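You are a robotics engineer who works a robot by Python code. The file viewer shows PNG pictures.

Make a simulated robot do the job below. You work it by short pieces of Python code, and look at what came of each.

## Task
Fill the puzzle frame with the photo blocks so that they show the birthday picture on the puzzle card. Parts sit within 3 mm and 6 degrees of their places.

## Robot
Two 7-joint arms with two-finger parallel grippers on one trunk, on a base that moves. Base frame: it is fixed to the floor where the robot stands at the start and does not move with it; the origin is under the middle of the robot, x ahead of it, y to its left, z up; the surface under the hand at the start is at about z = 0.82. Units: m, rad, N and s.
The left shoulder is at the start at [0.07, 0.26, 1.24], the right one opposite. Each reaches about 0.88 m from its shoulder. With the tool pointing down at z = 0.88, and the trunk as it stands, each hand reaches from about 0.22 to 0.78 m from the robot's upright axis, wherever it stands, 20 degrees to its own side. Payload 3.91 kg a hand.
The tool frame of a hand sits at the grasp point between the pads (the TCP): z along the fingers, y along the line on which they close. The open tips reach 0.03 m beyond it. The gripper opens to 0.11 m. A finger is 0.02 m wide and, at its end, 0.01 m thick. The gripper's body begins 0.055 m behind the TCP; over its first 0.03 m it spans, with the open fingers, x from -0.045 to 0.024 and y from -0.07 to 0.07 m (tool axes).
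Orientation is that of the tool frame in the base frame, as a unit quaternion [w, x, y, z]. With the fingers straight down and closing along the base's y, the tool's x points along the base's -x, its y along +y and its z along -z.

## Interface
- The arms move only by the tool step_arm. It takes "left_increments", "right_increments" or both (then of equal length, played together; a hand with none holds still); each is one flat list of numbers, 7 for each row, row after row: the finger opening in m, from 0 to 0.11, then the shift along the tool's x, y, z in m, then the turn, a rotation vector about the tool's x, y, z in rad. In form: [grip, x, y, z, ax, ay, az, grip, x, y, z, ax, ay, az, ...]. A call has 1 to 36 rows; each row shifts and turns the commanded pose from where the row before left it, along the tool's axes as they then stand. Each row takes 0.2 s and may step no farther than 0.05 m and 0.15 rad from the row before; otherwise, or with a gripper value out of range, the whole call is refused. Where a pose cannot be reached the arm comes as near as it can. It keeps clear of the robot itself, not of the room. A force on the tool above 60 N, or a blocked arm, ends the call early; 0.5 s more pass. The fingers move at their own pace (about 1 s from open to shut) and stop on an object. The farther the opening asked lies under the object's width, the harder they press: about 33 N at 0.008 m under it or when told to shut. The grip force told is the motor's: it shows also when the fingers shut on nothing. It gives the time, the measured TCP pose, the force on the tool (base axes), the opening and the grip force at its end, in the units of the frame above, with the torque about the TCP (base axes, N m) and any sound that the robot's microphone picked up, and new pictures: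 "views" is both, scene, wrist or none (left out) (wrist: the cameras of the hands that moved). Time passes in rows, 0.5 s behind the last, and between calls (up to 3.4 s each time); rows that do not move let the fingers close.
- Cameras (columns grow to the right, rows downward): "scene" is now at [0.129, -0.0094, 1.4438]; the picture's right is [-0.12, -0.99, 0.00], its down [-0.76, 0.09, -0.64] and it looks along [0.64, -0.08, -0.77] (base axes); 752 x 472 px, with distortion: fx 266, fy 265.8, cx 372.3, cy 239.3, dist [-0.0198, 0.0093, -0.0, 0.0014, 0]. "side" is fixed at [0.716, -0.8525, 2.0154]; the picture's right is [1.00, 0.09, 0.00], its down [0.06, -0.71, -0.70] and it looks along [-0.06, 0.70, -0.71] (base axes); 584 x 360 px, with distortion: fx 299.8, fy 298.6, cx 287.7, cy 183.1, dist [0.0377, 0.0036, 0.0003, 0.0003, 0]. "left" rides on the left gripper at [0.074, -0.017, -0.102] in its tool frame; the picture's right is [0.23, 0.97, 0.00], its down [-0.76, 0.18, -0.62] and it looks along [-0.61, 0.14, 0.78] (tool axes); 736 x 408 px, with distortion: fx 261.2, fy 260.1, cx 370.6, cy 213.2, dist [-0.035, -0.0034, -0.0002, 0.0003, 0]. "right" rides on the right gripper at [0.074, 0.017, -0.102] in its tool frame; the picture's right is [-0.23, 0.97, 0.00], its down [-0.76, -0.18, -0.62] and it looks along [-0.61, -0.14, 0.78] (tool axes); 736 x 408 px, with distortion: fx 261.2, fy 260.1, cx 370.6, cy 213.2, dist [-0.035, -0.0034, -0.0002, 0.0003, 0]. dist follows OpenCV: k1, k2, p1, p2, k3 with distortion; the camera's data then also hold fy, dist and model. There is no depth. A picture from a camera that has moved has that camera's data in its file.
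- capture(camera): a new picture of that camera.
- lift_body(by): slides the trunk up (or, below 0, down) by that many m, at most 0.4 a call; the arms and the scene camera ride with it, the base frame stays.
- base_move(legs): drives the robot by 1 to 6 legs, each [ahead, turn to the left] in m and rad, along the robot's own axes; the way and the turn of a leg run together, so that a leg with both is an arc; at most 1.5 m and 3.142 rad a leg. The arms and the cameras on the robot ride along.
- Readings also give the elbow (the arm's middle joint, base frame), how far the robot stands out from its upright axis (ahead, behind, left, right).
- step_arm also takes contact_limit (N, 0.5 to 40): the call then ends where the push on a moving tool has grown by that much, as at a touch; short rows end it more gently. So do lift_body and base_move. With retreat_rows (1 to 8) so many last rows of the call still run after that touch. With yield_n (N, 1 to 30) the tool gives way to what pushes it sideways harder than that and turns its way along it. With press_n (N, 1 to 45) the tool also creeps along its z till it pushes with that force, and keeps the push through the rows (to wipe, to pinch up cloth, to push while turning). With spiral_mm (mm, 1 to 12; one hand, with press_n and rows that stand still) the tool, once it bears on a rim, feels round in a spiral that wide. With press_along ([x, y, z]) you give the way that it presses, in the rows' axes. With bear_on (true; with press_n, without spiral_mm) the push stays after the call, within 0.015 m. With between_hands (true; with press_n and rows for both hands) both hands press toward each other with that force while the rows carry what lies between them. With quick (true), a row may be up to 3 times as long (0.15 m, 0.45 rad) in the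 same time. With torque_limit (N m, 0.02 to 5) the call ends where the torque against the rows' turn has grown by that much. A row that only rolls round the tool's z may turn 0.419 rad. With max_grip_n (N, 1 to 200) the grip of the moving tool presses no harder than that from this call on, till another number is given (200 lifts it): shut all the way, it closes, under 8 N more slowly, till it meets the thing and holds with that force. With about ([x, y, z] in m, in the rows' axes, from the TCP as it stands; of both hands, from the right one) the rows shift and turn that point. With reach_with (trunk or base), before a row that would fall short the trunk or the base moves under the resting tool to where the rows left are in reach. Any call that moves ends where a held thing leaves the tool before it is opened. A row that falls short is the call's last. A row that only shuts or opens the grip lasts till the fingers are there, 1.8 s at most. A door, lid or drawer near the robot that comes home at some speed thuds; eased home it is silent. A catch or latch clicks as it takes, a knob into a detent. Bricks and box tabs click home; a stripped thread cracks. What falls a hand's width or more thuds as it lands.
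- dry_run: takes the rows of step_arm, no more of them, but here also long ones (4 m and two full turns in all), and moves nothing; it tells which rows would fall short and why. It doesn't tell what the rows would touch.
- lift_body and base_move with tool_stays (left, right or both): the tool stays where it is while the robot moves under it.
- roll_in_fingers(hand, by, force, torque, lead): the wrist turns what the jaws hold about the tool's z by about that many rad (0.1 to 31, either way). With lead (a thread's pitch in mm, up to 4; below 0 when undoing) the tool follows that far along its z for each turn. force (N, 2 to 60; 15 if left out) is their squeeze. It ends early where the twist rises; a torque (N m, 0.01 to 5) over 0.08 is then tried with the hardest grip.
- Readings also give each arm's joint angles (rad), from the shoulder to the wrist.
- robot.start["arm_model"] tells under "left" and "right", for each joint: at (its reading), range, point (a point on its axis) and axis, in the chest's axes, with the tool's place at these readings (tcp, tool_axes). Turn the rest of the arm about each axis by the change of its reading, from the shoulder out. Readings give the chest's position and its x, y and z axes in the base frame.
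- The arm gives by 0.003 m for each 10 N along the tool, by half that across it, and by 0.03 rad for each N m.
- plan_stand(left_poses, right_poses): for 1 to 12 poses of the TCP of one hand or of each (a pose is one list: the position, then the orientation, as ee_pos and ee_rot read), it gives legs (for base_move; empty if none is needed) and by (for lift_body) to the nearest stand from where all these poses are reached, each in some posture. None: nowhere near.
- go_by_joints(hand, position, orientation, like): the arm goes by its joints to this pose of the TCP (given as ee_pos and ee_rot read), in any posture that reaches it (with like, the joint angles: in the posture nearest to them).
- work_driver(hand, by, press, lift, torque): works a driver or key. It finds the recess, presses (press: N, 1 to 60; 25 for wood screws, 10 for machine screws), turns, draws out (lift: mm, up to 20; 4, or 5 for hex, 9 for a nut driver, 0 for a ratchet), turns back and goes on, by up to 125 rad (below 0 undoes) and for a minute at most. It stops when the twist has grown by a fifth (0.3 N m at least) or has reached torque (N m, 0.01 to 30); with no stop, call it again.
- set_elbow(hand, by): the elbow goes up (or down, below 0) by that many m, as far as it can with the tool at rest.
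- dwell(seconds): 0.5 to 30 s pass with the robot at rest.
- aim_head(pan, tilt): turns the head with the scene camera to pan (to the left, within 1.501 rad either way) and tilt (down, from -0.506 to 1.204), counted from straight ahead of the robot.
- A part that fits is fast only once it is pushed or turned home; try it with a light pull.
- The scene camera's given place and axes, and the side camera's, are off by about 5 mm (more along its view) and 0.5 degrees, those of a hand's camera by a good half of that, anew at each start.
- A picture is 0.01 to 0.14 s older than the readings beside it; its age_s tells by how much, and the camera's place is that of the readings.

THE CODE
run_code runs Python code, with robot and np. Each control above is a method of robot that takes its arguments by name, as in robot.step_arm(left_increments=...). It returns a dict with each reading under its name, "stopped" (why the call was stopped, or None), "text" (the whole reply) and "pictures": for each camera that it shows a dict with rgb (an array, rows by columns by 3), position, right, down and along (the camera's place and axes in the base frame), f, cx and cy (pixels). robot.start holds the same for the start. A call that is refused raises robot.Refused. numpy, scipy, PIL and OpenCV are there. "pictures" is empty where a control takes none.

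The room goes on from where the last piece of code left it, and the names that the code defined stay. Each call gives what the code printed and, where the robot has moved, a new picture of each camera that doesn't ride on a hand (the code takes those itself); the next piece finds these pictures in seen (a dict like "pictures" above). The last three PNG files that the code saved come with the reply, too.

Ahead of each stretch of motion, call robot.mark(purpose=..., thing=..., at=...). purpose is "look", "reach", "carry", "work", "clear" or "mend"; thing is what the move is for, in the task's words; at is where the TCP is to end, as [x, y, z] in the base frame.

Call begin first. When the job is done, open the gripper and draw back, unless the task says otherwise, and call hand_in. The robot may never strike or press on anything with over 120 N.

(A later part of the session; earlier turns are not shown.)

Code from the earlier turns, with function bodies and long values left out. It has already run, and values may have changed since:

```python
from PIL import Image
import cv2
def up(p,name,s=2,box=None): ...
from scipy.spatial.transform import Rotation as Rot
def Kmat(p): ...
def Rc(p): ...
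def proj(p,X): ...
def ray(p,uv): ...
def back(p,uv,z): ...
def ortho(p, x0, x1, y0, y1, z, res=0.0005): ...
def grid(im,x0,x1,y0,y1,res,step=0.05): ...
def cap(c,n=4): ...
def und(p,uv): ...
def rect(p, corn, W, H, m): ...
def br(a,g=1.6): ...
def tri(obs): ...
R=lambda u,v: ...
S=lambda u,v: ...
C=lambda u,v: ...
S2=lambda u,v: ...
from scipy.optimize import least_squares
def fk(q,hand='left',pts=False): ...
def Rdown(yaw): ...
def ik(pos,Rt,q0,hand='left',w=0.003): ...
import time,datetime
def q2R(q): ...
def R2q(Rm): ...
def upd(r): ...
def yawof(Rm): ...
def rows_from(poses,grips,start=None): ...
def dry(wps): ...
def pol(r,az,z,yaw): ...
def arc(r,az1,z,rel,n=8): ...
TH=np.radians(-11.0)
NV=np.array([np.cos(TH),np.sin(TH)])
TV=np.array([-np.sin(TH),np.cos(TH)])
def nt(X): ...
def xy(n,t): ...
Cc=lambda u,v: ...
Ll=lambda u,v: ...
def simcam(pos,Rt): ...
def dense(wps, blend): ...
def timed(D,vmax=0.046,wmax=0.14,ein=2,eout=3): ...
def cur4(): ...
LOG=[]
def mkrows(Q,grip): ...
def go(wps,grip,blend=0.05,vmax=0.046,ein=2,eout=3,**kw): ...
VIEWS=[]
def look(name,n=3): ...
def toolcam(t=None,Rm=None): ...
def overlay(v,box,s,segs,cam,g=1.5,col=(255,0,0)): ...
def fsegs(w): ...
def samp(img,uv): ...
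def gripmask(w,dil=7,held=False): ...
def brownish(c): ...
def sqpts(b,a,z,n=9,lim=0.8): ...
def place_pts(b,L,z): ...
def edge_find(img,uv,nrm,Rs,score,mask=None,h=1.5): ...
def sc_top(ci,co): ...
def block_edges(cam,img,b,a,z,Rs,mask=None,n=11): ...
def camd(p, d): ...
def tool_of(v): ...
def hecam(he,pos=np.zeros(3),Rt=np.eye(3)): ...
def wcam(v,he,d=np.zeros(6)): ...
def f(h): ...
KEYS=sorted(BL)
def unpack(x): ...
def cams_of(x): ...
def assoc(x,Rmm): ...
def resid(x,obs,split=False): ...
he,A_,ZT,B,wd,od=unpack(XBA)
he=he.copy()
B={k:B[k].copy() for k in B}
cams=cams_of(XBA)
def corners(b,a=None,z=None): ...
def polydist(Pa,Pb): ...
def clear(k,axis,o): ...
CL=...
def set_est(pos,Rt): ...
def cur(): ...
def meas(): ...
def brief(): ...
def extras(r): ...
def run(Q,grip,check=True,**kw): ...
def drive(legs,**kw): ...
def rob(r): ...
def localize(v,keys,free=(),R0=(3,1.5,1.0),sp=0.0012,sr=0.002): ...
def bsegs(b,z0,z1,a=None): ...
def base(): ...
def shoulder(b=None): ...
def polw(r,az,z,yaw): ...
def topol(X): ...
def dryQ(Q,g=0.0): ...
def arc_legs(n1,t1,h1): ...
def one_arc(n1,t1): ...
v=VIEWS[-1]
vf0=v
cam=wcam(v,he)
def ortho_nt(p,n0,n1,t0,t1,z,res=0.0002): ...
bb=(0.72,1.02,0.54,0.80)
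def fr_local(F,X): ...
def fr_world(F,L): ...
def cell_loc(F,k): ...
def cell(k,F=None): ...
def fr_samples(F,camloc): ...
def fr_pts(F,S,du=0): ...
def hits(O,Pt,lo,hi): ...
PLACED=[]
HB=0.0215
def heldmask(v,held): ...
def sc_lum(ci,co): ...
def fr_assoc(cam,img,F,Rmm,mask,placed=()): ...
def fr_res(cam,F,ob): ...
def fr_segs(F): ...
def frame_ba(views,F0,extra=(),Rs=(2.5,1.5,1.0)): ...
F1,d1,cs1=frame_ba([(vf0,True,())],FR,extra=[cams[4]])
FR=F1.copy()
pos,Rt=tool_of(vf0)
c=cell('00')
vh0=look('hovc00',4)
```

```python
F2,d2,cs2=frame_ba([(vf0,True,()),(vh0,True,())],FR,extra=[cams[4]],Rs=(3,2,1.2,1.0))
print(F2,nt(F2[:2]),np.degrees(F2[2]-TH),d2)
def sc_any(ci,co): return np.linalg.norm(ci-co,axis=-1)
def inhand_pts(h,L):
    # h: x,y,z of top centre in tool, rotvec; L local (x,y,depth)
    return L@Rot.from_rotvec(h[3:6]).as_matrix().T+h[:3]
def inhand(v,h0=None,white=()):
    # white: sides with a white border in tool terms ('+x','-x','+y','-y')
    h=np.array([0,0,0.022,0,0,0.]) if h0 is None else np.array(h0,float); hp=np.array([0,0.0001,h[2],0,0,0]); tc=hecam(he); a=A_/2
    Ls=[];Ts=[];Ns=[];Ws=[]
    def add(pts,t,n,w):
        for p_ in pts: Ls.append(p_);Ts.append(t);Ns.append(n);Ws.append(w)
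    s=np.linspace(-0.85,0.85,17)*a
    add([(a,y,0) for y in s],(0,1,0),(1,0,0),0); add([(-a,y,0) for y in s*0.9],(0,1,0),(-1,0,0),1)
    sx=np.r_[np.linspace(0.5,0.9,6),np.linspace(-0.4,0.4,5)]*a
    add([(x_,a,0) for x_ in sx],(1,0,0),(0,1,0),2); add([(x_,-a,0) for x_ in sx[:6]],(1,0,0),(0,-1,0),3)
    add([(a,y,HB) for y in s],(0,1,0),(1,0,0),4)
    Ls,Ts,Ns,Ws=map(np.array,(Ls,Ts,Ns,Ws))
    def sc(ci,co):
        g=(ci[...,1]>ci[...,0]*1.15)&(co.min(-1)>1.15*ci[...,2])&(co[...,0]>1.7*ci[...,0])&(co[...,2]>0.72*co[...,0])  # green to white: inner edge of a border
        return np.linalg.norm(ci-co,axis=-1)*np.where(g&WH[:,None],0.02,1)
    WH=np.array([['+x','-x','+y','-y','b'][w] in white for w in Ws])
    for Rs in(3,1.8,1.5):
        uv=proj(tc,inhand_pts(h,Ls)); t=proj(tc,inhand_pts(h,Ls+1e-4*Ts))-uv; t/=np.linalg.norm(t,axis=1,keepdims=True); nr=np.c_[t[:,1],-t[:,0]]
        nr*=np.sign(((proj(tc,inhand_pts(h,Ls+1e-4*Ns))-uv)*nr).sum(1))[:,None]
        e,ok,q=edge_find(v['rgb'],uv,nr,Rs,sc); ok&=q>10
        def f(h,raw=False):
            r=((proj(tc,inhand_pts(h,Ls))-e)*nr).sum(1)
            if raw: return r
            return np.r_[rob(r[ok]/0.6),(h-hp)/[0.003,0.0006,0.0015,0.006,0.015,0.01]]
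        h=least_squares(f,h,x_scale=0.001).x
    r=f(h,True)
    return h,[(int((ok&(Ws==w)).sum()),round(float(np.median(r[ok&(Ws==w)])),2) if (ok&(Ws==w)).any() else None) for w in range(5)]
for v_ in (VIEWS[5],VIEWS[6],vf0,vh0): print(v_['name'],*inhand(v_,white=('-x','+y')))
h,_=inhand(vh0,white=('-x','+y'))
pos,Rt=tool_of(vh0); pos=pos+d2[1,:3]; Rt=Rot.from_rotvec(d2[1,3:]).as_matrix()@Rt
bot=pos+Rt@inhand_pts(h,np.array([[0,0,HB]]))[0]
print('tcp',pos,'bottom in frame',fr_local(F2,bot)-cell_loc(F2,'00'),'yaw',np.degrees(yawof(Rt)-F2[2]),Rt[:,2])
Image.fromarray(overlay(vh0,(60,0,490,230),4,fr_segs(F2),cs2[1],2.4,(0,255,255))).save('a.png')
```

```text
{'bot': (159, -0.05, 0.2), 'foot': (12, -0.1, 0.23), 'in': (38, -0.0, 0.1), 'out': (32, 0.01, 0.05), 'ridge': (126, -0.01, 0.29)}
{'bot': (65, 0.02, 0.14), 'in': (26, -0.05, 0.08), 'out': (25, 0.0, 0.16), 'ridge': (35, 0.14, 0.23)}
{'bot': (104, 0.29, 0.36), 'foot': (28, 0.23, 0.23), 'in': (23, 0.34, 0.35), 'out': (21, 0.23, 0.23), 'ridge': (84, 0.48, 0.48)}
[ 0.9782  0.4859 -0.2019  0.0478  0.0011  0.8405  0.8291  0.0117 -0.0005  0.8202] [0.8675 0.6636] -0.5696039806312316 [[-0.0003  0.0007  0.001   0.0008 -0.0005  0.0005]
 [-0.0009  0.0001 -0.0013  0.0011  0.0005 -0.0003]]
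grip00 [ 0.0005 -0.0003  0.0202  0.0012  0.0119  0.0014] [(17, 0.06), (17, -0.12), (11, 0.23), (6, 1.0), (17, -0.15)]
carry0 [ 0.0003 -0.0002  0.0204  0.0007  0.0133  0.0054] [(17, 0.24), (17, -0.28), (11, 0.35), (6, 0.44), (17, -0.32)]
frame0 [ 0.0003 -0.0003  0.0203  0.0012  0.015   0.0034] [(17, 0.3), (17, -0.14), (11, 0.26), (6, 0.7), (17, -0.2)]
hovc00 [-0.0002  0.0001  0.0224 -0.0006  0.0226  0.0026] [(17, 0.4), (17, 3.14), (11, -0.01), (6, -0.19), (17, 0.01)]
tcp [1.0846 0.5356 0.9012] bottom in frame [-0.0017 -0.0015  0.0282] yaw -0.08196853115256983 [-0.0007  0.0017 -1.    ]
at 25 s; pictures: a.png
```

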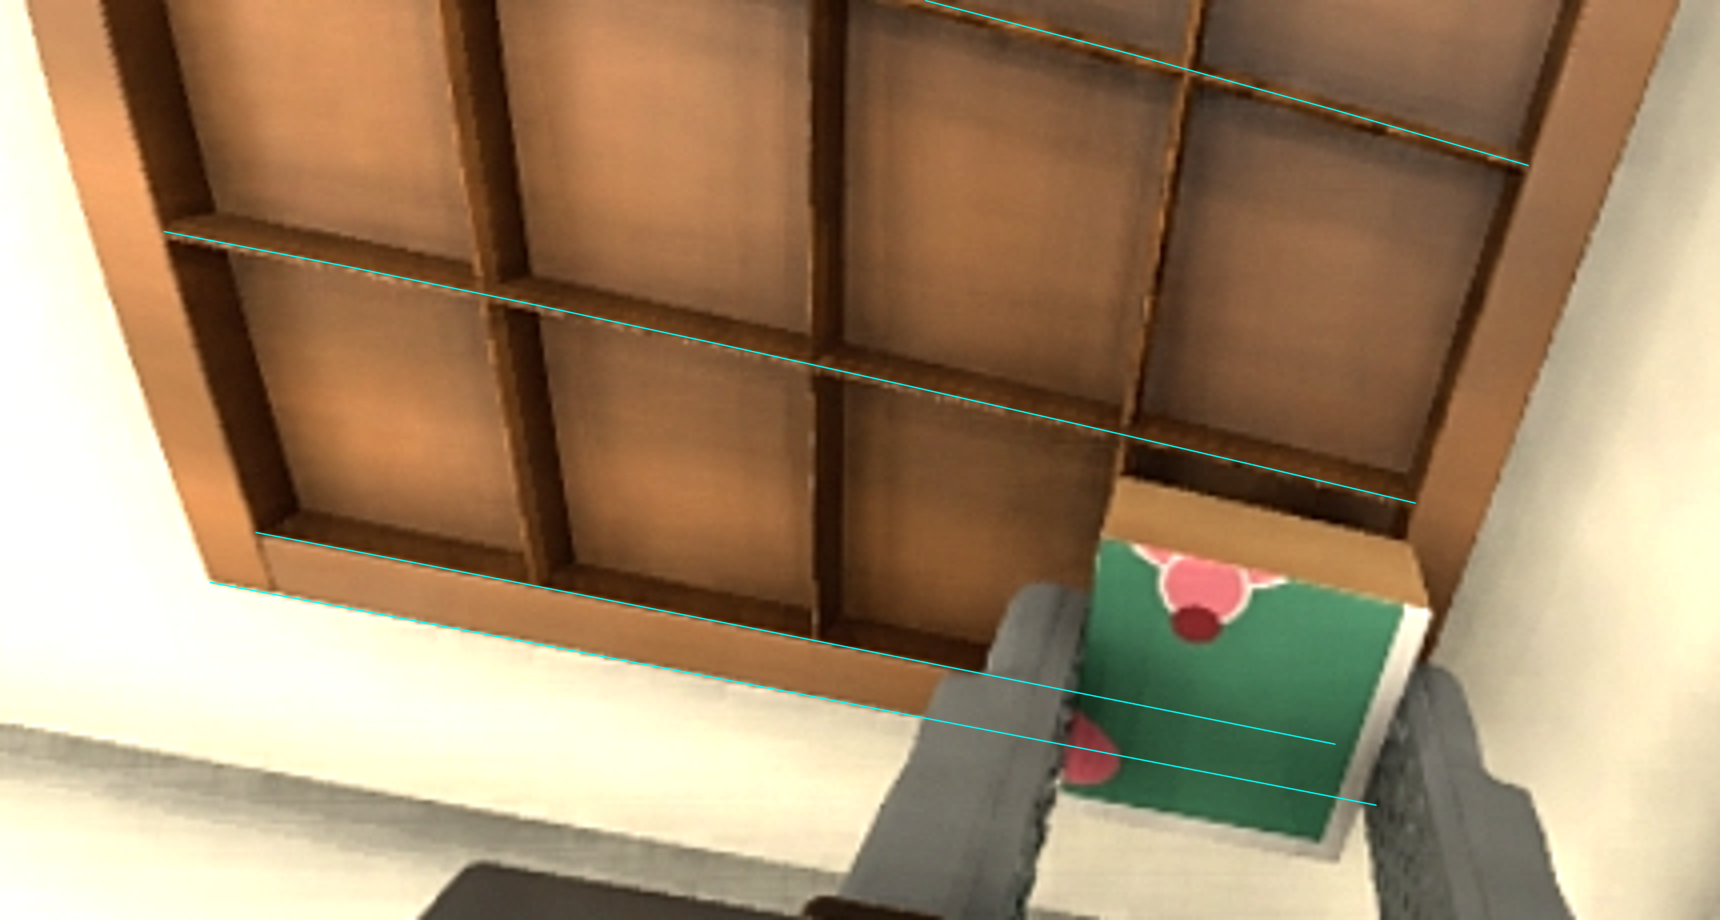

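```python
FR=F2.copy(); set_est(pos,Rt)
h=np.array([-0.0002,0.0001,0.0213,0,0,0.0])
def place_target(k,h,yaw):
    c=cell(k); off=Rdown(yaw)@inhand_pts(h,np.array([[0,0,HB]]))[0]; return np.r_[c-off,yaw]
tg=place_target('00',h,FR[2]); print(tg,cur4())
robot.mark(purpose='carry',thing='photo block (row 1, column 1)',at=tg[:3].tolist())
c=cur4(); zs=np.linspace(c[2],tg[2]-0.0003,7)[1:]
Q=np.array([np.r_[tg[:2],z,tg[3]] for z in zs]); Q[0,:2]=0.3*c[:2]+0.7*tg[:2]
r=run(Q,0.0,contact_limit=5)
vs0=look('seat00',3); up(br(vs0,1.8),'a.png',4,(150,30,560,250))
```

```text
[ 1.0861  0.5369  0.8719 -0.2019] [ 1.0846  0.5356  0.9012 -0.2034]
   >> ["stopped in row 5 (left hand): the force on the tool changed by as much as was asked; the commanded pose now lies on the row's line, as far along as the tool got"]
t=26.4 meas [1.0868 0.5392 0.8863] yaw -11.59 dev mm [0. 0. 0.] F [-0.5, 0.3, 0.5] grip 0.0433 17.8 q [1.468, 1.873, -2.318, 0.768, -0.93, 0.592, 2.203] elb [0.8536, 0.5799, 1.2415] chz 1.249 stopped: stopped in row 5 (left hand): the force on the tool changed by as much as was asked; the commanded pose now lies on the row's line, as far along as the tool got
at 26 s; pictures: scene, side, a.png
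```

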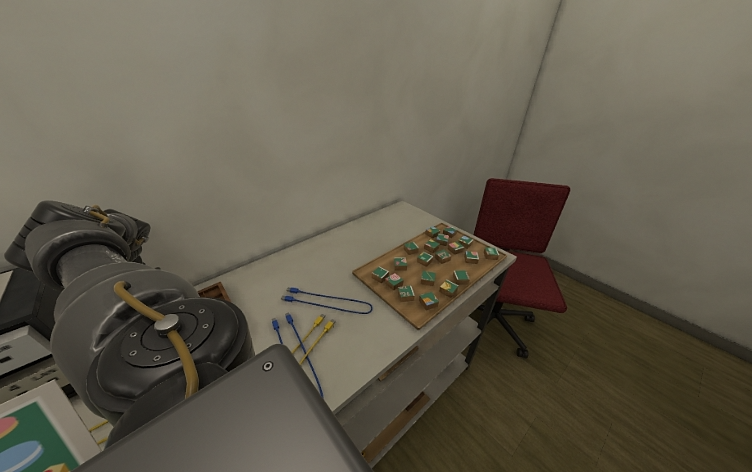

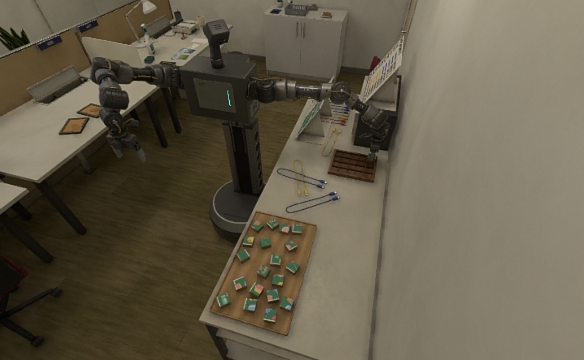

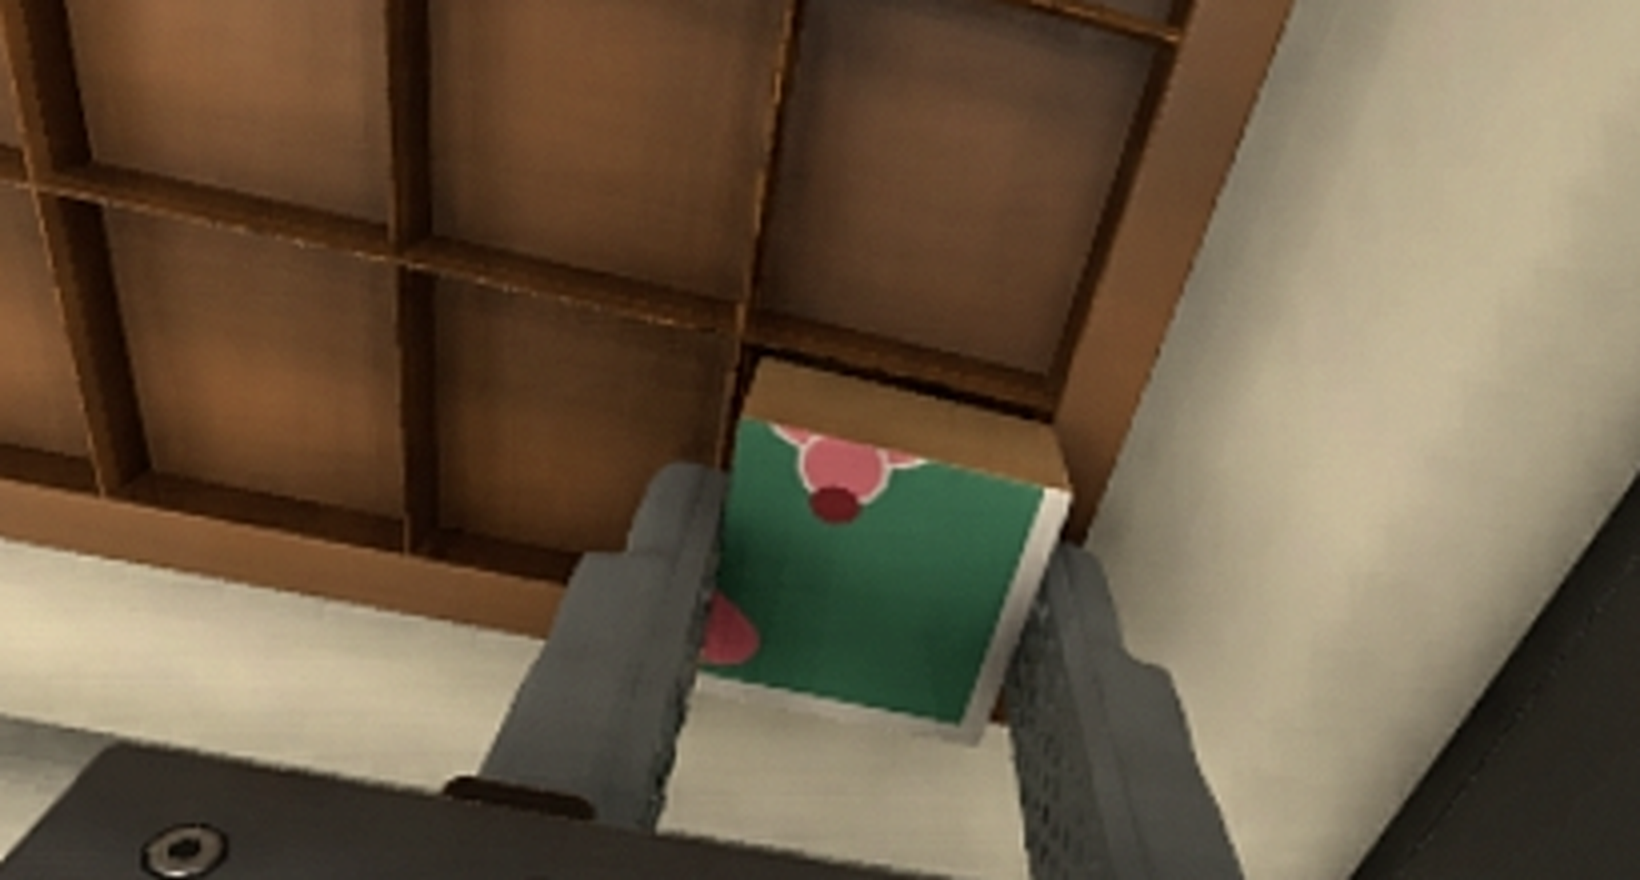

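```python
def floc(v,held=True,placed=None,Rs=(3,1.8,1.0,1.0),sp=0.0012,sr=0.002):
    placed=PLACED if placed is None else placed
    x=np.zeros(6); m=heldmask(v,held)
    for Rmm in Rs:
        ob=fr_assoc(wcam(v,he,x),v['rgb'],FR,Rmm,m,placed)
        w=np.where(np.isin(ob[1],['in','out']),0.5,0.9)
        f=lambda x:np.r_[rob(fr_res(wcam(v,he,x),FR,ob)/w),x[:3]/sp,x[3:]/sr]
        s=least_squares(f,x,x_scale=0.001); x=s.x
    r=fr_res(wcam(v,he,x),FR,ob); pos,Rt=tool_of(v)
    cov=np.linalg.inv(s.jac.T@s.jac)
    return dict(p=pos+x[:3],R=Rot.from_rotvec(x[3:]).as_matrix()@Rt,d=x,cam=wcam(v,he,x),ob=ob,n=[int((ob[0][:,0]==a).sum()) for a in(0,1)],med=float(np.median(np.abs(r))),sd=np.sqrt(np.diag(cov))[:3])
def offset(Lf,h,k):
    bot=Lf['p']+Lf['R']@inhand_pts(h,np.array([[0,0,HB]]))[0]
    return (fr_local(FR,bot)-cell_loc(FR,k))*1000,np.degrees((yawof(Lf['R'])-h[5]-FR[2]+np.pi/4)%(np.pi/2)-np.pi/4)
for v_ in(vh0,vs0):
    Lf=floc(v_); print(Lf['p'],tool_of(v_)[0],Lf['d'],Lf['n'],Lf['med'],Lf['sd'],offset(Lf,h,'00'),Lf['R'][:,2])
print(inhand(vs0,white=('-x','+y')))
print(LOG[-1])
def pocket_segs(k,z):
    c=cell_loc(FR,k); a=FR[3]/2-FR[4]; q=[(a,a),(a,-a),(-a,-a),(-a,a)]
    return list(fr_world(FR,np.array([((c[0]+q[i][0],c[1]+q[i][1],z),(c[0]+q[(i+1)%4][0],c[1]+q[(i+1)%4][1],z)) for i in range(4)])))
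def held_segs(Lf,h):
    a=A_/2; q=[(a,a),(a,-a),(-a,-a),(-a,a)]; S=[((*q[i],z),(*q[(i+1)%4],z)) for i in range(4) for z in(0,HB)]
    return [inhand_pts(h,np.array(s))@Lf['R'].T+Lf['p'] for s in S]
im=overlay(vs0,(300,90,460,230),9,pocket_segs('00',FR[5]),Lf['cam'],2.4,(0,255,255))
im2=overlay(vs0,(300,90,460,230),9,held_segs(Lf,h),Lf['cam'],2.4,(255,0,0)); im=np.where((im2[...,1:2]<40)&(im2[...,:1]>200),im2,im)
Image.fromarray(im).save('a.png')
```

```text
[1.0846 0.5356 0.9011] [1.0855 0.5355 0.9025] [-0.0009  0.0001 -0.0014  0.001   0.0006 -0.0003] [68, 83] 0.14950785504367387 [0.0002 0.0001 0.0002] (array([-1.2777, -1.5477, 29.2198]), np.float64(-0.08124331972729398)) [-0.0008  0.0016 -1.    ]
[1.0865 0.5376 0.8852] [1.0867 0.5383 0.8852] [-0.0003 -0.0006  0.      0.0005  0.0001 -0.0009] [68, 75] 0.1529252218563658 [0.0002 0.0001 0.0002] (array([ 0.1017,  0.8761, 13.2921]), np.float64(-0.1118780139009849)) [-0.0028  0.0029 -1.    ]
(array([-0.0001,  0.0001,  0.0217, -0.0007,  0.0174,  0.0033]), [(17, 0.23), (16, 3.26), (11, 0.0), (6, -0.39), (17, 0.01)])
time: 26.4
left_ee_pos: [1.0868, 0.5392, 0.8863]
left_ee_rot: [-0.002, 0.101, 0.995, 0.001]
left_contact_force: [-0.5, 0.3, 0.5]
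left_ft_torque: [-0.03, -0.01, 0.01]
left_grip_width: 0.0433
left_grip_force: 17.8
left_joint angles: [1.468, 1.873, -2.318, 0.768, -0.93, 0.592, 2.203]
left_elbow: [0.8536, 0.5799, 1.2415]
right_ee_pos: [-0.0793, 0.1151, 1.1479]
right_ee_rot: [-0.001, 0.767, 0.642, -0.001]
right_contact_force: [-0.2, -1.0, 1.5]
right_ft_torque: [0.0, 0.02, -0.01]
right_grip_width: 0.1099
right_grip_force: 0.1
right_joint angles: [2.061, 0.312, -1.972, 1.328, -1.459, 0.508, 2.52]
right_elbow: [-0.1838, 0.3333, 1.4114]
left joints allow a turn about the tool's z of: [6.283, -1.396]
trunk travel left (down, up): [-0.76, 0.18]
robot x, y, heading: [0.2298, 0.6685, -1.743]
stands out: [0.651, 0.284, 0.919, 0.429]
chest position: [0.2328, 0.6671, 1.249]
chest axes: [[-0.1778, -0.9841, 0.0003], [0.9841, -0.1778, -0.0008], [0.0009, 0.0001, 1.0]]
head pan, tilt: [0.85, 0.62]
stopped in row 5 (left hand): the force on the tool changed by as much as was asked; the commanded pose now lies on the row's line, as far along as the tool got
at 26 s; pictures: a.png
```

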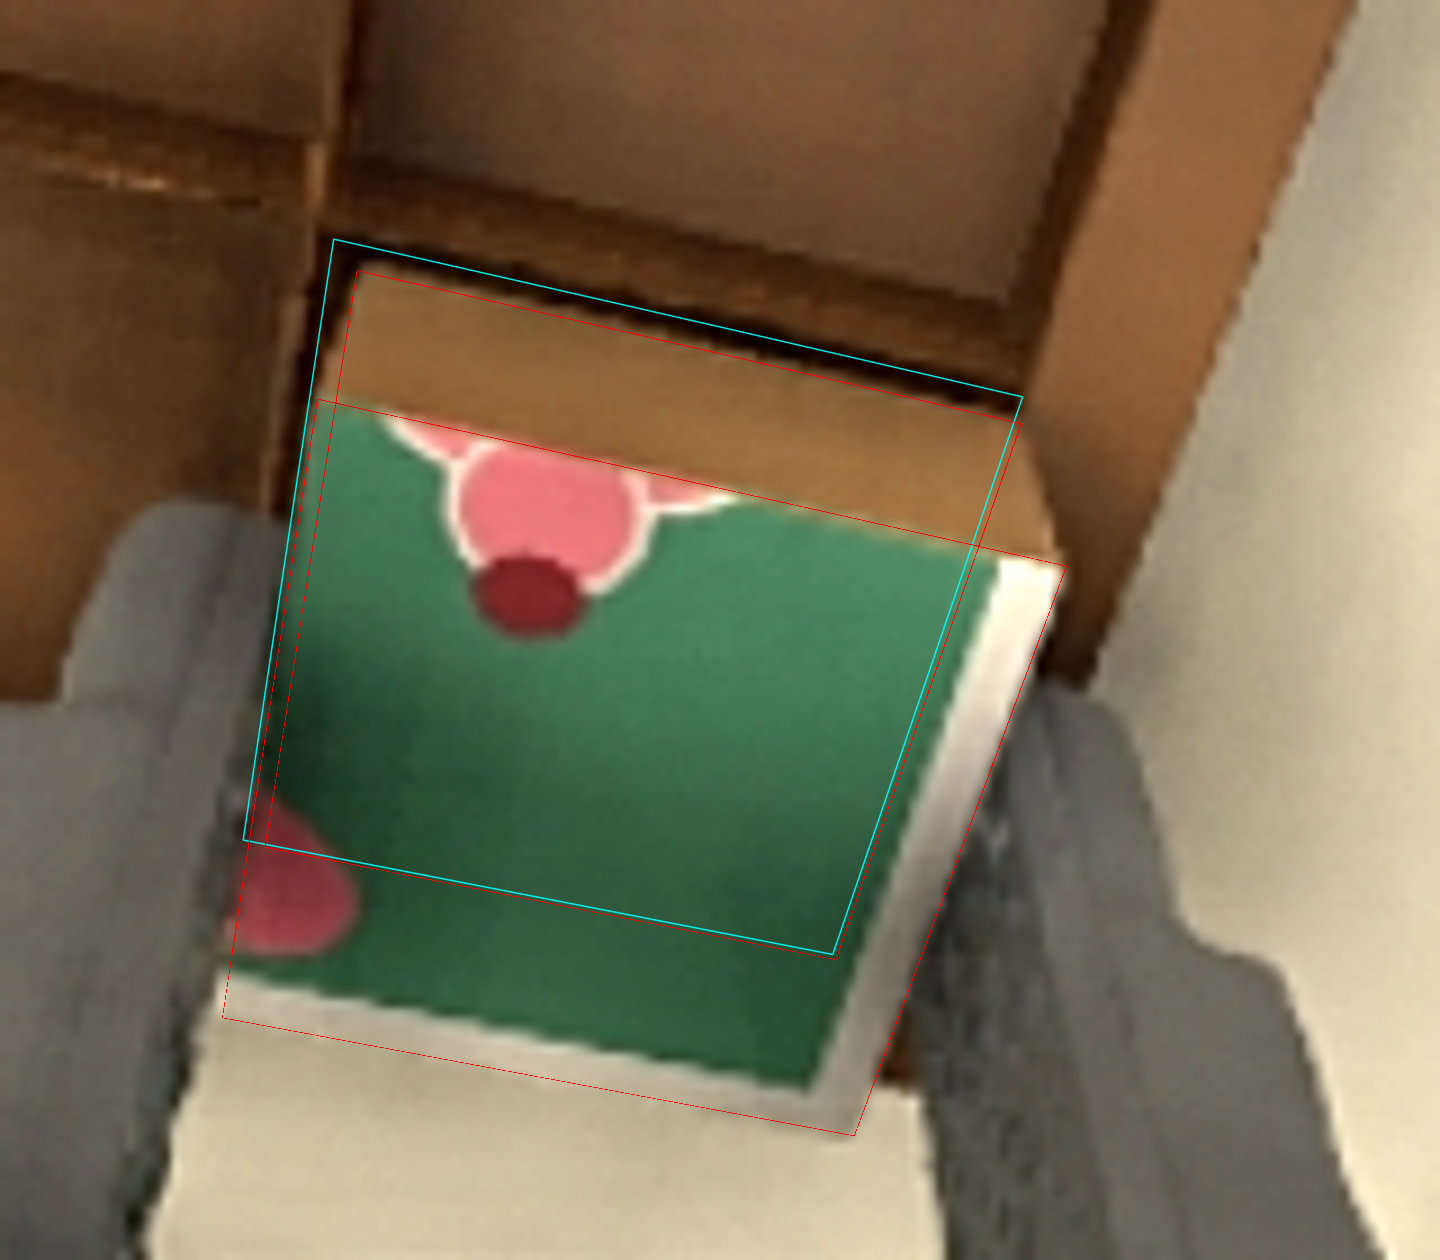

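```python
set_est(Lf['p'],Lf['R'])
def bias(k):
    return np.array([-0.0004*(k[0]=='0')+0.0004*(k[0]=='4'),-0.0004*(k[1]=='0')+0.0004*(k[1]=='3'),0])
def place_target(k,h,yaw):
    c=fr_world(FR,cell_loc(FR,k)+bias(k)); off=Rdown(yaw)@inhand_pts(h,np.array([[0,0,HB]]))[0]; return np.r_[c-off,yaw]
tg=place_target('00',h,FR[2]); c=cur4(); print(tg,c)
robot.mark(purpose='carry',thing='photo block (row 1, column 1)',at=tg[:3].tolist())
zs=np.r_[c[2],np.linspace(c[2],tg[2]-0.0003,5)[1:]]
Q=np.array([np.r_[tg[:2],z,tg[3]] for z in zs])
r=run(Q,0.0,contact_limit=7)
vs0=look('seat00b',3); up(br(vs0,1.8),'a.png',4,(150,30,560,250))
Lf=floc(vs0); print(Lf['p'],Lf['d'],Lf['n'],Lf['med'],offset(Lf,h,'00'),Lf['R'][:,2])
```

```text
[ 1.0856  0.5366  0.8719 -0.2019] [ 1.0865  0.5376  0.8852 -0.2039]
t=27.9 meas [1.0858 0.5371 0.8744] yaw -11.82 dev mm [0.2 0.5 2.8] F [-0.5, -0.5, 4.4] grip 0.043 17.9 q [1.534, 1.864, -2.405, 0.761, -0.887, 0.593, 2.227] elb [0.8537, 0.5786, 1.2316] chz 1.2511 stopped: None
[1.0856 0.5363 0.8741] [-0.0003  0.0001  0.0004  0.0006  0.0004  0.0004] [59, 76] 0.17127960473657605 (array([-0.0761, -0.7516,  2.2063]), np.float64(-0.11326961790420026)) [ 0.0056 -0.0012 -1.    ]
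at 28 s; pictures: scene, side, a.png
```

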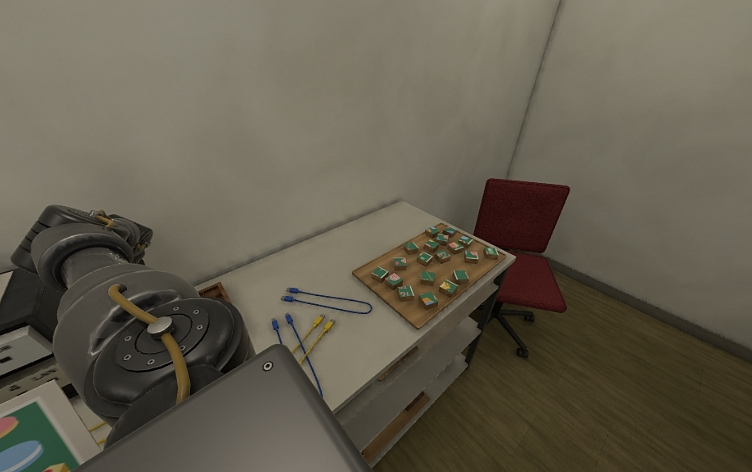

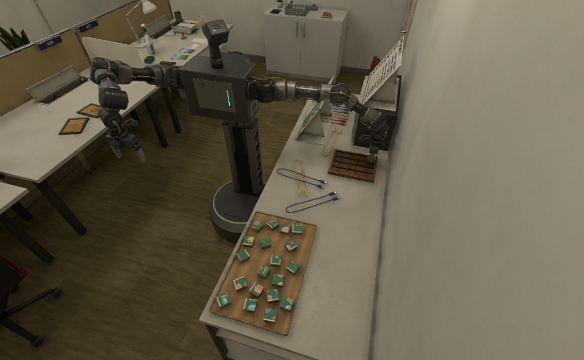

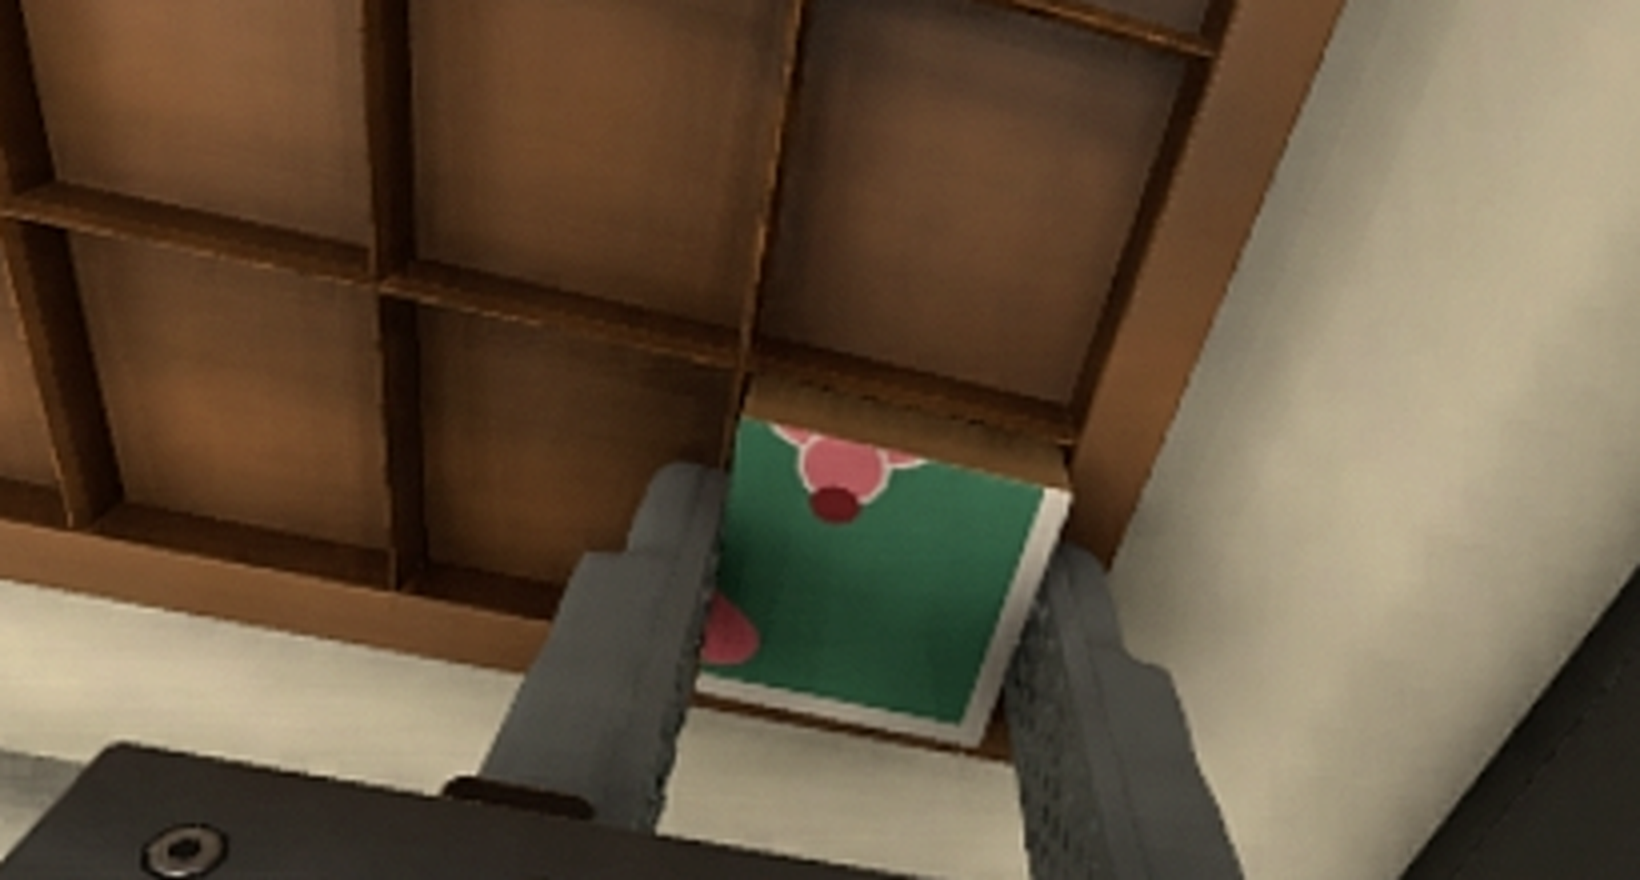

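```python
robot.mark(purpose='clear',thing='photo block (row 1, column 1)',at=[1.0856,0.5366,0.874])
c=cur4(); r=run([c+[0,0,0.002,0]],0.054)
vr0=look('rel00',3); Lr=floc(vr0)
print(Lr['p'],Lr['R'][:,2])
def fit_top(cam,img,b0,z0,mask=None,freez=True):
    x=np.r_[b0,z0]
    for Rs in(3,2,1.5):
        L,E,N=block_edges(cam,img,x[:3],A_,x[3],Rs,mask,n=15)
        f=lambda x:np.r_[rob(((proj(cam,place_pts(x[:3],L*A_,x[3]))-E)*N).sum(1)/0.6),(x-np.r_[b0,z0])/[0.002,0.002,0.03,0.003 if freez else 1e-5]]
        x=least_squares(f,x,x_scale=0.001).x
    return x,len(L)
for v_,L__ in((vs0,Lf),(vr0,Lr)):
    for fz in(True,False):
        x_,n_=fit_top(L__['cam'],v_['rgb'],np.r_[cell('00')[:2],FR[2]],0.8528,None,fz); print((fr_local(FR,np.r_[x_[:2],x_[3]])-cell_loc(FR,'00'))*1000,x_[3],np.degrees(x_[2]-FR[2]),n_)
up(br(vr0,1.8),'a.png',4,(150,30,560,250))
```

```text
t=29.3 meas [1.0862 0.5372 0.8746] yaw -11.14 dev mm [0.6 0.6 1. ] F [-0.4, 0.6, 0.0] grip 0.0541 0.4 q [1.538, 1.861, -2.416, 0.749, -0.888, 0.613, 2.232] elb [0.852, 0.575, 1.2292] chz 1.2499 stopped: None
[1.086  0.5363 0.8744] [-0.0035 -0.005  -1.    ]
[-0.7255 -1.0298 24.8846] 0.8539961706407683 -0.3649890045483417 44
[-0.1654 -0.7787 23.6887] 0.8528002770142794 -0.017549175120029018 42
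[ 0.0083 -0.7376 23.3856] 0.8524971792677772 0.15449440258939204 60
[-0.1844 -0.7727 23.6882] 0.8527998399047308 0.16787228394474973 60
at 29 s; pictures: scene, side, a.png
```

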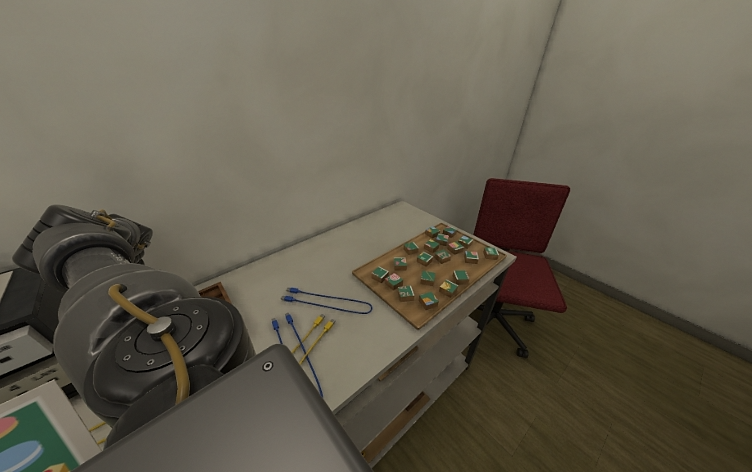

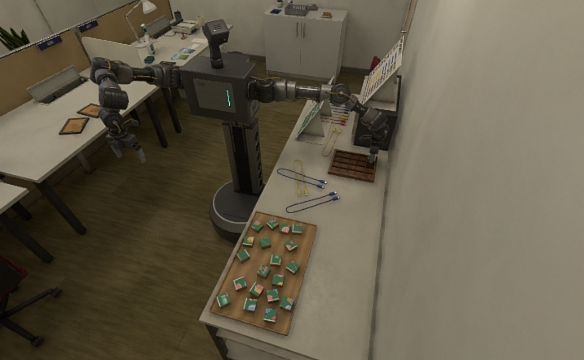

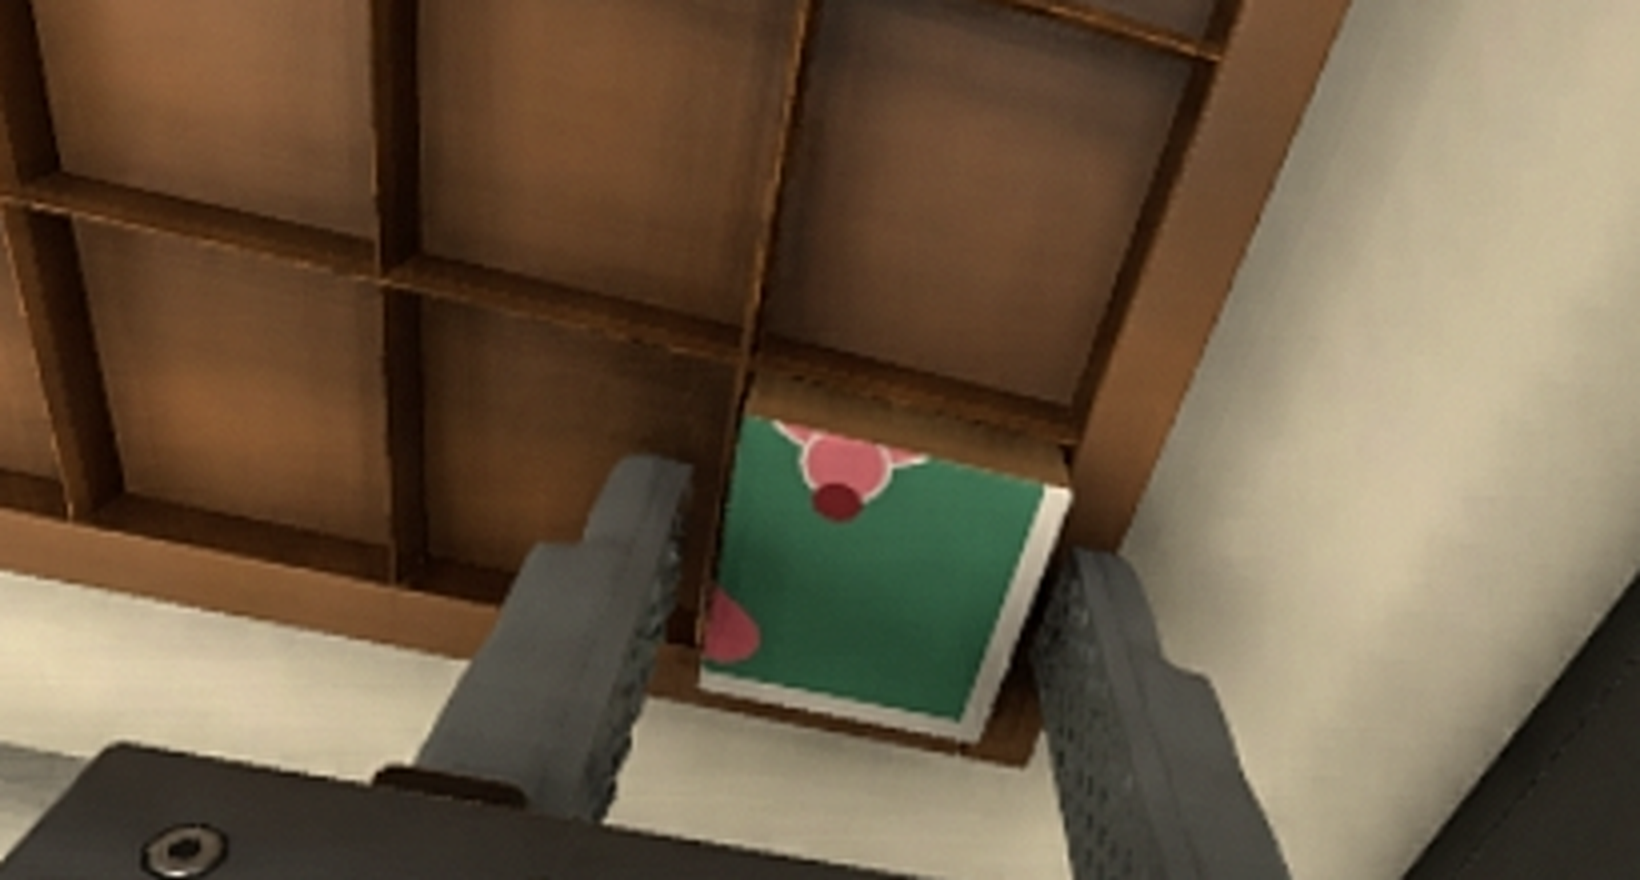

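```python
import random
NS=0.360; STANDS=np.arange(0.18,0.661,0.02)
def j70(r): return np.interp(r,[0.38,0.42,0.5,0.55,0.6,0.63],[3.05,2.9,2.62,2.45,2.25,2.0])
def polar_at(p_nt,ts):
    d=np.stack([p_nt[0]-NS+0*ts,p_nt[1]-ts],-1); return np.hypot(d[...,0],d[...,1]),np.arctan2(d[...,1],d[...,0])
PK={};PLc={}
for k in KEYS:
    for o in range(4):
        r_,az=polar_at(nt(B[k][:2]),STANDS); y=B[k][2]-TH-o*np.pi/2
        j=(j70(r_)+y-az+np.pi)%(2*np.pi)-np.pi; yaw=j-j70(r_)+az
        ok=(r_<=0.612)&(r_>=0.42)&(np.abs(j)<2.85)&(az>np.radians(-88))
        PK[k,o]=(ok,r_,az,yaw)
        r_,az=polar_at(nt(cell(k)[:2]),STANDS); yaw=-o*np.pi/2+0*az; j=j70(r_)+yaw-az
        ok=(r_<=0.615)&(r_>=0.42)&(np.abs(j)<2.85)&(az<np.radians(38))&~((o==2)&(k[0]=='0'))
        PLc[k,o]=(ok,r_,az,yaw)
DS=np.abs(STANDS[:,None]-STANDS[None]); BC=np.where(DS>0,14+30*DS,0)
TC={}
def trans(ka,kb,A,Bq):
    key=(ka,kb)
    if key not in TC:
        d=np.hypot(0.5*(A[1][:,None]+Bq[1][None])*(A[2][:,None]-Bq[2][None]),A[1][:,None]-Bq[1][None]); dy=np.abs(A[3][:,None]-Bq[3][None])
        TC[key]=np.maximum(d/0.046,dy/0.14)+0.15*dy/0.14+BC+np.where(Bq[0],0,1e3)[None]
    return TC[key]
def nbrs(k,o):
    r_,c_=int(k[0]),int(k[1]); return ['%d%d'%q for q in([(r_,c_-1),(r_,c_+1)] if o%2==0 else [(r_-1,c_),(r_+1,c_)])]
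def evalseq(seq,opt,done,start,trace=False):
    done=set(done); pen=0; V=np.full(len(STANDS),1e6); V[np.argmin(np.abs(STANDS-start[0]))]=0
    prevk=('L',)+start[1]; prev=PLc[start[1]]; bp=[]; info=[]
    for k in seq:
        o=opt[k]; cl=min([c_ for q,c_ in CL[k,o%2].items() if q not in done]+[1])
        pen+=300*(cl<0.0015)+6*(cl<0.004); dr=any(q in done for q in nbrs(k,o)); pen+=14*dr+3*(k[0]=='0' and o%2==1); info.append((dr,cl))
        for kk,Bq in((('P',k,o),PK[k,o]),(('L',k,o),PLc[k,o])):
            M=V[:,None]+trans(prevk,kk,prev,Bq); V=M.min(0)
            if trace: bp.append(M.argmin(0))
            prevk,prev=kk,Bq
        done.add(k)
    if not trace: return V.min()+pen
    i=V.argmin(); st=[]
    for b_ in bp[::-1]: st.append(i); i=b_[i]
    return V.min()+pen,st[::-1],info
def anneal(seq,opt,done,start,T,secs):
    e=evalseq(seq,opt,done,start); best=(e,list(seq),dict(opt)); t0=time.time()
    while (f_:=(time.time()-t0)/secs)<1:
        Tt=T*(0.6/T)**f_; s2=list(seq); o2=dict(opt); u=random.random(); i=random.randrange(len(seq)); j=random.randrange(len(seq))
        if u<0.6:
            k=s2.pop(i); s2.insert(j,k)
            if u<0.25: o2[k]=random.randrange(4)
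        elif u<0.7: s2[i],s2[j]=s2[j],s2[i]
        else: o2[s2[i]]=random.randrange(4)
        e2=evalseq(s2,o2,done,start)
        if e2<e or random.random()<np.exp((e-e2)/Tt):
            seq,opt,e=s2,o2,e2
            if e<best[0]: best=(e,list(seq),dict(opt))
    return best
def show(best,done,start):
    e,st,info=evalseq(best[1],best[2],done,start,True); print('cost',e)
    for i,k in enumerate(best[1]):
        o=best[2][k]; a,b_=st[2*i],st[2*i+1]
        print(k,'opt',o,'pick ts %.2f r %.2f yaw %.0f'%(STANDS[a],PK[k,o][1][a],np.degrees(PK[k,o][3][a])),'| place ts %.2f r %.2f az %.0f'%(STANDS[b_],PLc[k,o][1][b_],np.degrees(PLc[k,o][2][b_])),'drop' if info[i][0] else '','cl %.1f'%(min(info[i][1],0.02)*1000))
    return st
res=[]
for rep in range(3):
    res.append(anneal([k for k in KEYS if k!='00'],{k:1 for k in KEYS},['00'],(0.64,('00',0)),12,18)); print(res[-1][0])
best=min(res,key=lambda t:t[0]); st=show(best,['00'],(0.64,('00',0)))
```

```text
1035.4200594177282
1052.2355102055649
1043.4355980399687
cost 1035.4200594177282
13 opt 0 pick ts 0.28 r 0.61 yaw -83 | place ts 0.38 r 0.59 az 21  cl 20.0
03 opt 0 pick ts 0.38 r 0.61 yaw -140 | place ts 0.48 r 0.61 az 10  cl 16.5
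33 opt 1 pick ts 0.48 r 0.55 yaw -41 | place ts 0.48 r 0.47 az 14  cl 20.0
23 opt 2 pick ts 0.48 r 0.50 yaw -172 | place ts 0.48 r 0.52 az 12  cl 7.3
21 opt 2 pick ts 0.48 r 0.45 yaw -182 | place ts 0.48 r 0.55 az 22  cl 18.7
43 opt 2 pick ts 0.48 r 0.61 yaw -172 | place ts 0.48 r 0.43 az 15  cl 8.9
41 opt 1 pick ts 0.48 r 0.58 yaw -218 | place ts 0.48 r 0.46 az 27  cl 20.0
22 opt 1 pick ts 0.30 r 0.54 yaw -84 | place ts 0.30 r 0.61 az 34  cl 12.7
02 opt 1 pick ts 0.30 r 0.60 yaw -151 | place ts 0.52 r 0.61 az 11  cl 12.4
12 opt 1 pick ts 0.24 r 0.60 yaw -95 | place ts 0.42 r 0.60 az 22 drop cl 20.0
31 opt 2 pick ts 0.42 r 0.60 yaw -192 | place ts 0.42 r 0.53 az 30  cl 20.0
40 opt 3 pick ts 0.42 r 0.43 yaw -168 | place ts 0.42 r 0.52 az 37  cl 20.0
20 opt 1 pick ts 0.42 r 0.61 yaw -290 | place ts 0.42 r 0.60 az 32  cl 20.0
42 opt 1 pick ts 0.30 r 0.60 yaw -47 | place ts 0.34 r 0.51 az 36  cl 20.0
10 opt 2 pick ts 0.34 r 0.60 yaw -103 | place ts 0.48 r 0.61 az 25  cl 20.0
01 opt 1 pick ts 0.22 r 0.61 yaw -175 | place ts 0.58 r 0.61 az 10  cl 20.0
11 opt 3 pick ts 0.58 r 0.51 yaw -109 | place ts 0.58 r 0.57 az 11 drop cl 20.0
32 opt 2 pick ts 0.58 r 0.61 yaw -236 | place ts 0.58 r 0.46 az 7 drop cl 20.0
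30 opt 3 pick ts 0.58 r 0.50 yaw -123 | place ts 0.58 r 0.49 az 19 drop cl 20.0
at 29 s; pictures: none, as the robot has not moved
```

```python
HB=0.022
def frame_ba(views,F0,extra=(),Rs=(2.5,1.5,1.0),pitch=None):
    x=np.r_[F0,np.zeros(6*len(views))]; nF=len(F0)
    def cs(x): return [wcam(v,he,d) for (v,_,_),d in zip(views,x[nF:].reshape(-1,6))]+list(extra)
    ms=[heldmask(v,h) for v,h,_ in views]+[None]*len(extra); pl=[p for _,_,p in views]+[()]*len(extra)
    for Rmm in Rs:
        obs=[fr_assoc(c,c['rgb'],x[:nF],Rmm,m,p) for c,m,p in zip(cs(x),ms,pl)]
        def f(x):
            F=x[:nF]; d=x[nF:].reshape(-1,6)
            r=np.concatenate([fr_res(c,F,o)/(1.0 if i<len(views) else 3.0) for i,(c,o) in enumerate(zip(cs(x),obs)) if len(o[0])])
            return np.r_[rob(r),(d[:,:3]/0.001).ravel(),(d[:,3:]/0.002).ravel(),(F[4]-0.001)/0.001,F[8]/0.002,(F[9]-0.82)/0.003,(F[3]-pitch)/1e-5 if pitch else 0]
        x=least_squares(f,x,x_scale=0.001).x
    return x[:nF],x[nF:].reshape(-1,6),cs(x)
FV=[(vf0,True,()),(vh0,True,()),([w for w in VIEWS if w['name']=='seat00'][0],True,()),(vs0,True,()),(vr0,True,())]
Fa,da,_=frame_ba(FV,FR,extra=[cams[4]],Rs=(2,1.2,1)); print('free',Fa)
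Fb,db,csb=frame_ba(FV,FR,extra=[cams[4]],Rs=(2,1.2,1),pitch=0.0475); print(Fb,db)
FR=Fb.copy()
x_,n_=fit_top(csb[-1],vr0['rgb'],np.r_[cell('00')[:2],FR[2]],0.8528,None,True); print(x_,(fr_local(FR,np.r_[x_[:2],x_[3]])-cell_loc(FR,'00'))*1000)
Lf=floc(vs0); print(offset(Lf,h,'00'),Lf['p'][2]-0.0213)
```

```text
free [ 0.9783  0.486  -0.2016  0.0479  0.0012  0.8405  0.8292  0.0117 -0.0005  0.8199]
[ 0.9782  0.4859 -0.2016  0.0475  0.0012  0.8413  0.83    0.0116 -0.0006  0.8202] [[ 0.0004  0.0017  0.0005  0.0006 -0.0005  0.0005]
 [-0.0011 -0.0001 -0.0018  0.0009  0.0005 -0.    ]
 [-0.0004 -0.0009 -0.0004  0.0003  0.0003 -0.0005]
 [-0.0004 -0.0002  0.      0.0003  0.0005  0.0004]
 [-0.0004 -0.0007 -0.001   0.0005  0.0001 -0.0001]]
[ 1.0856  0.5367 -0.2016  0.8528] [ 0.      0.     22.7751]
(array([ 0.4629, -0.6766,  0.4617]), np.float64(-0.11862299545276031)) 0.85248475420014
at 29 s; pictures: none, as the robot has not moved
```

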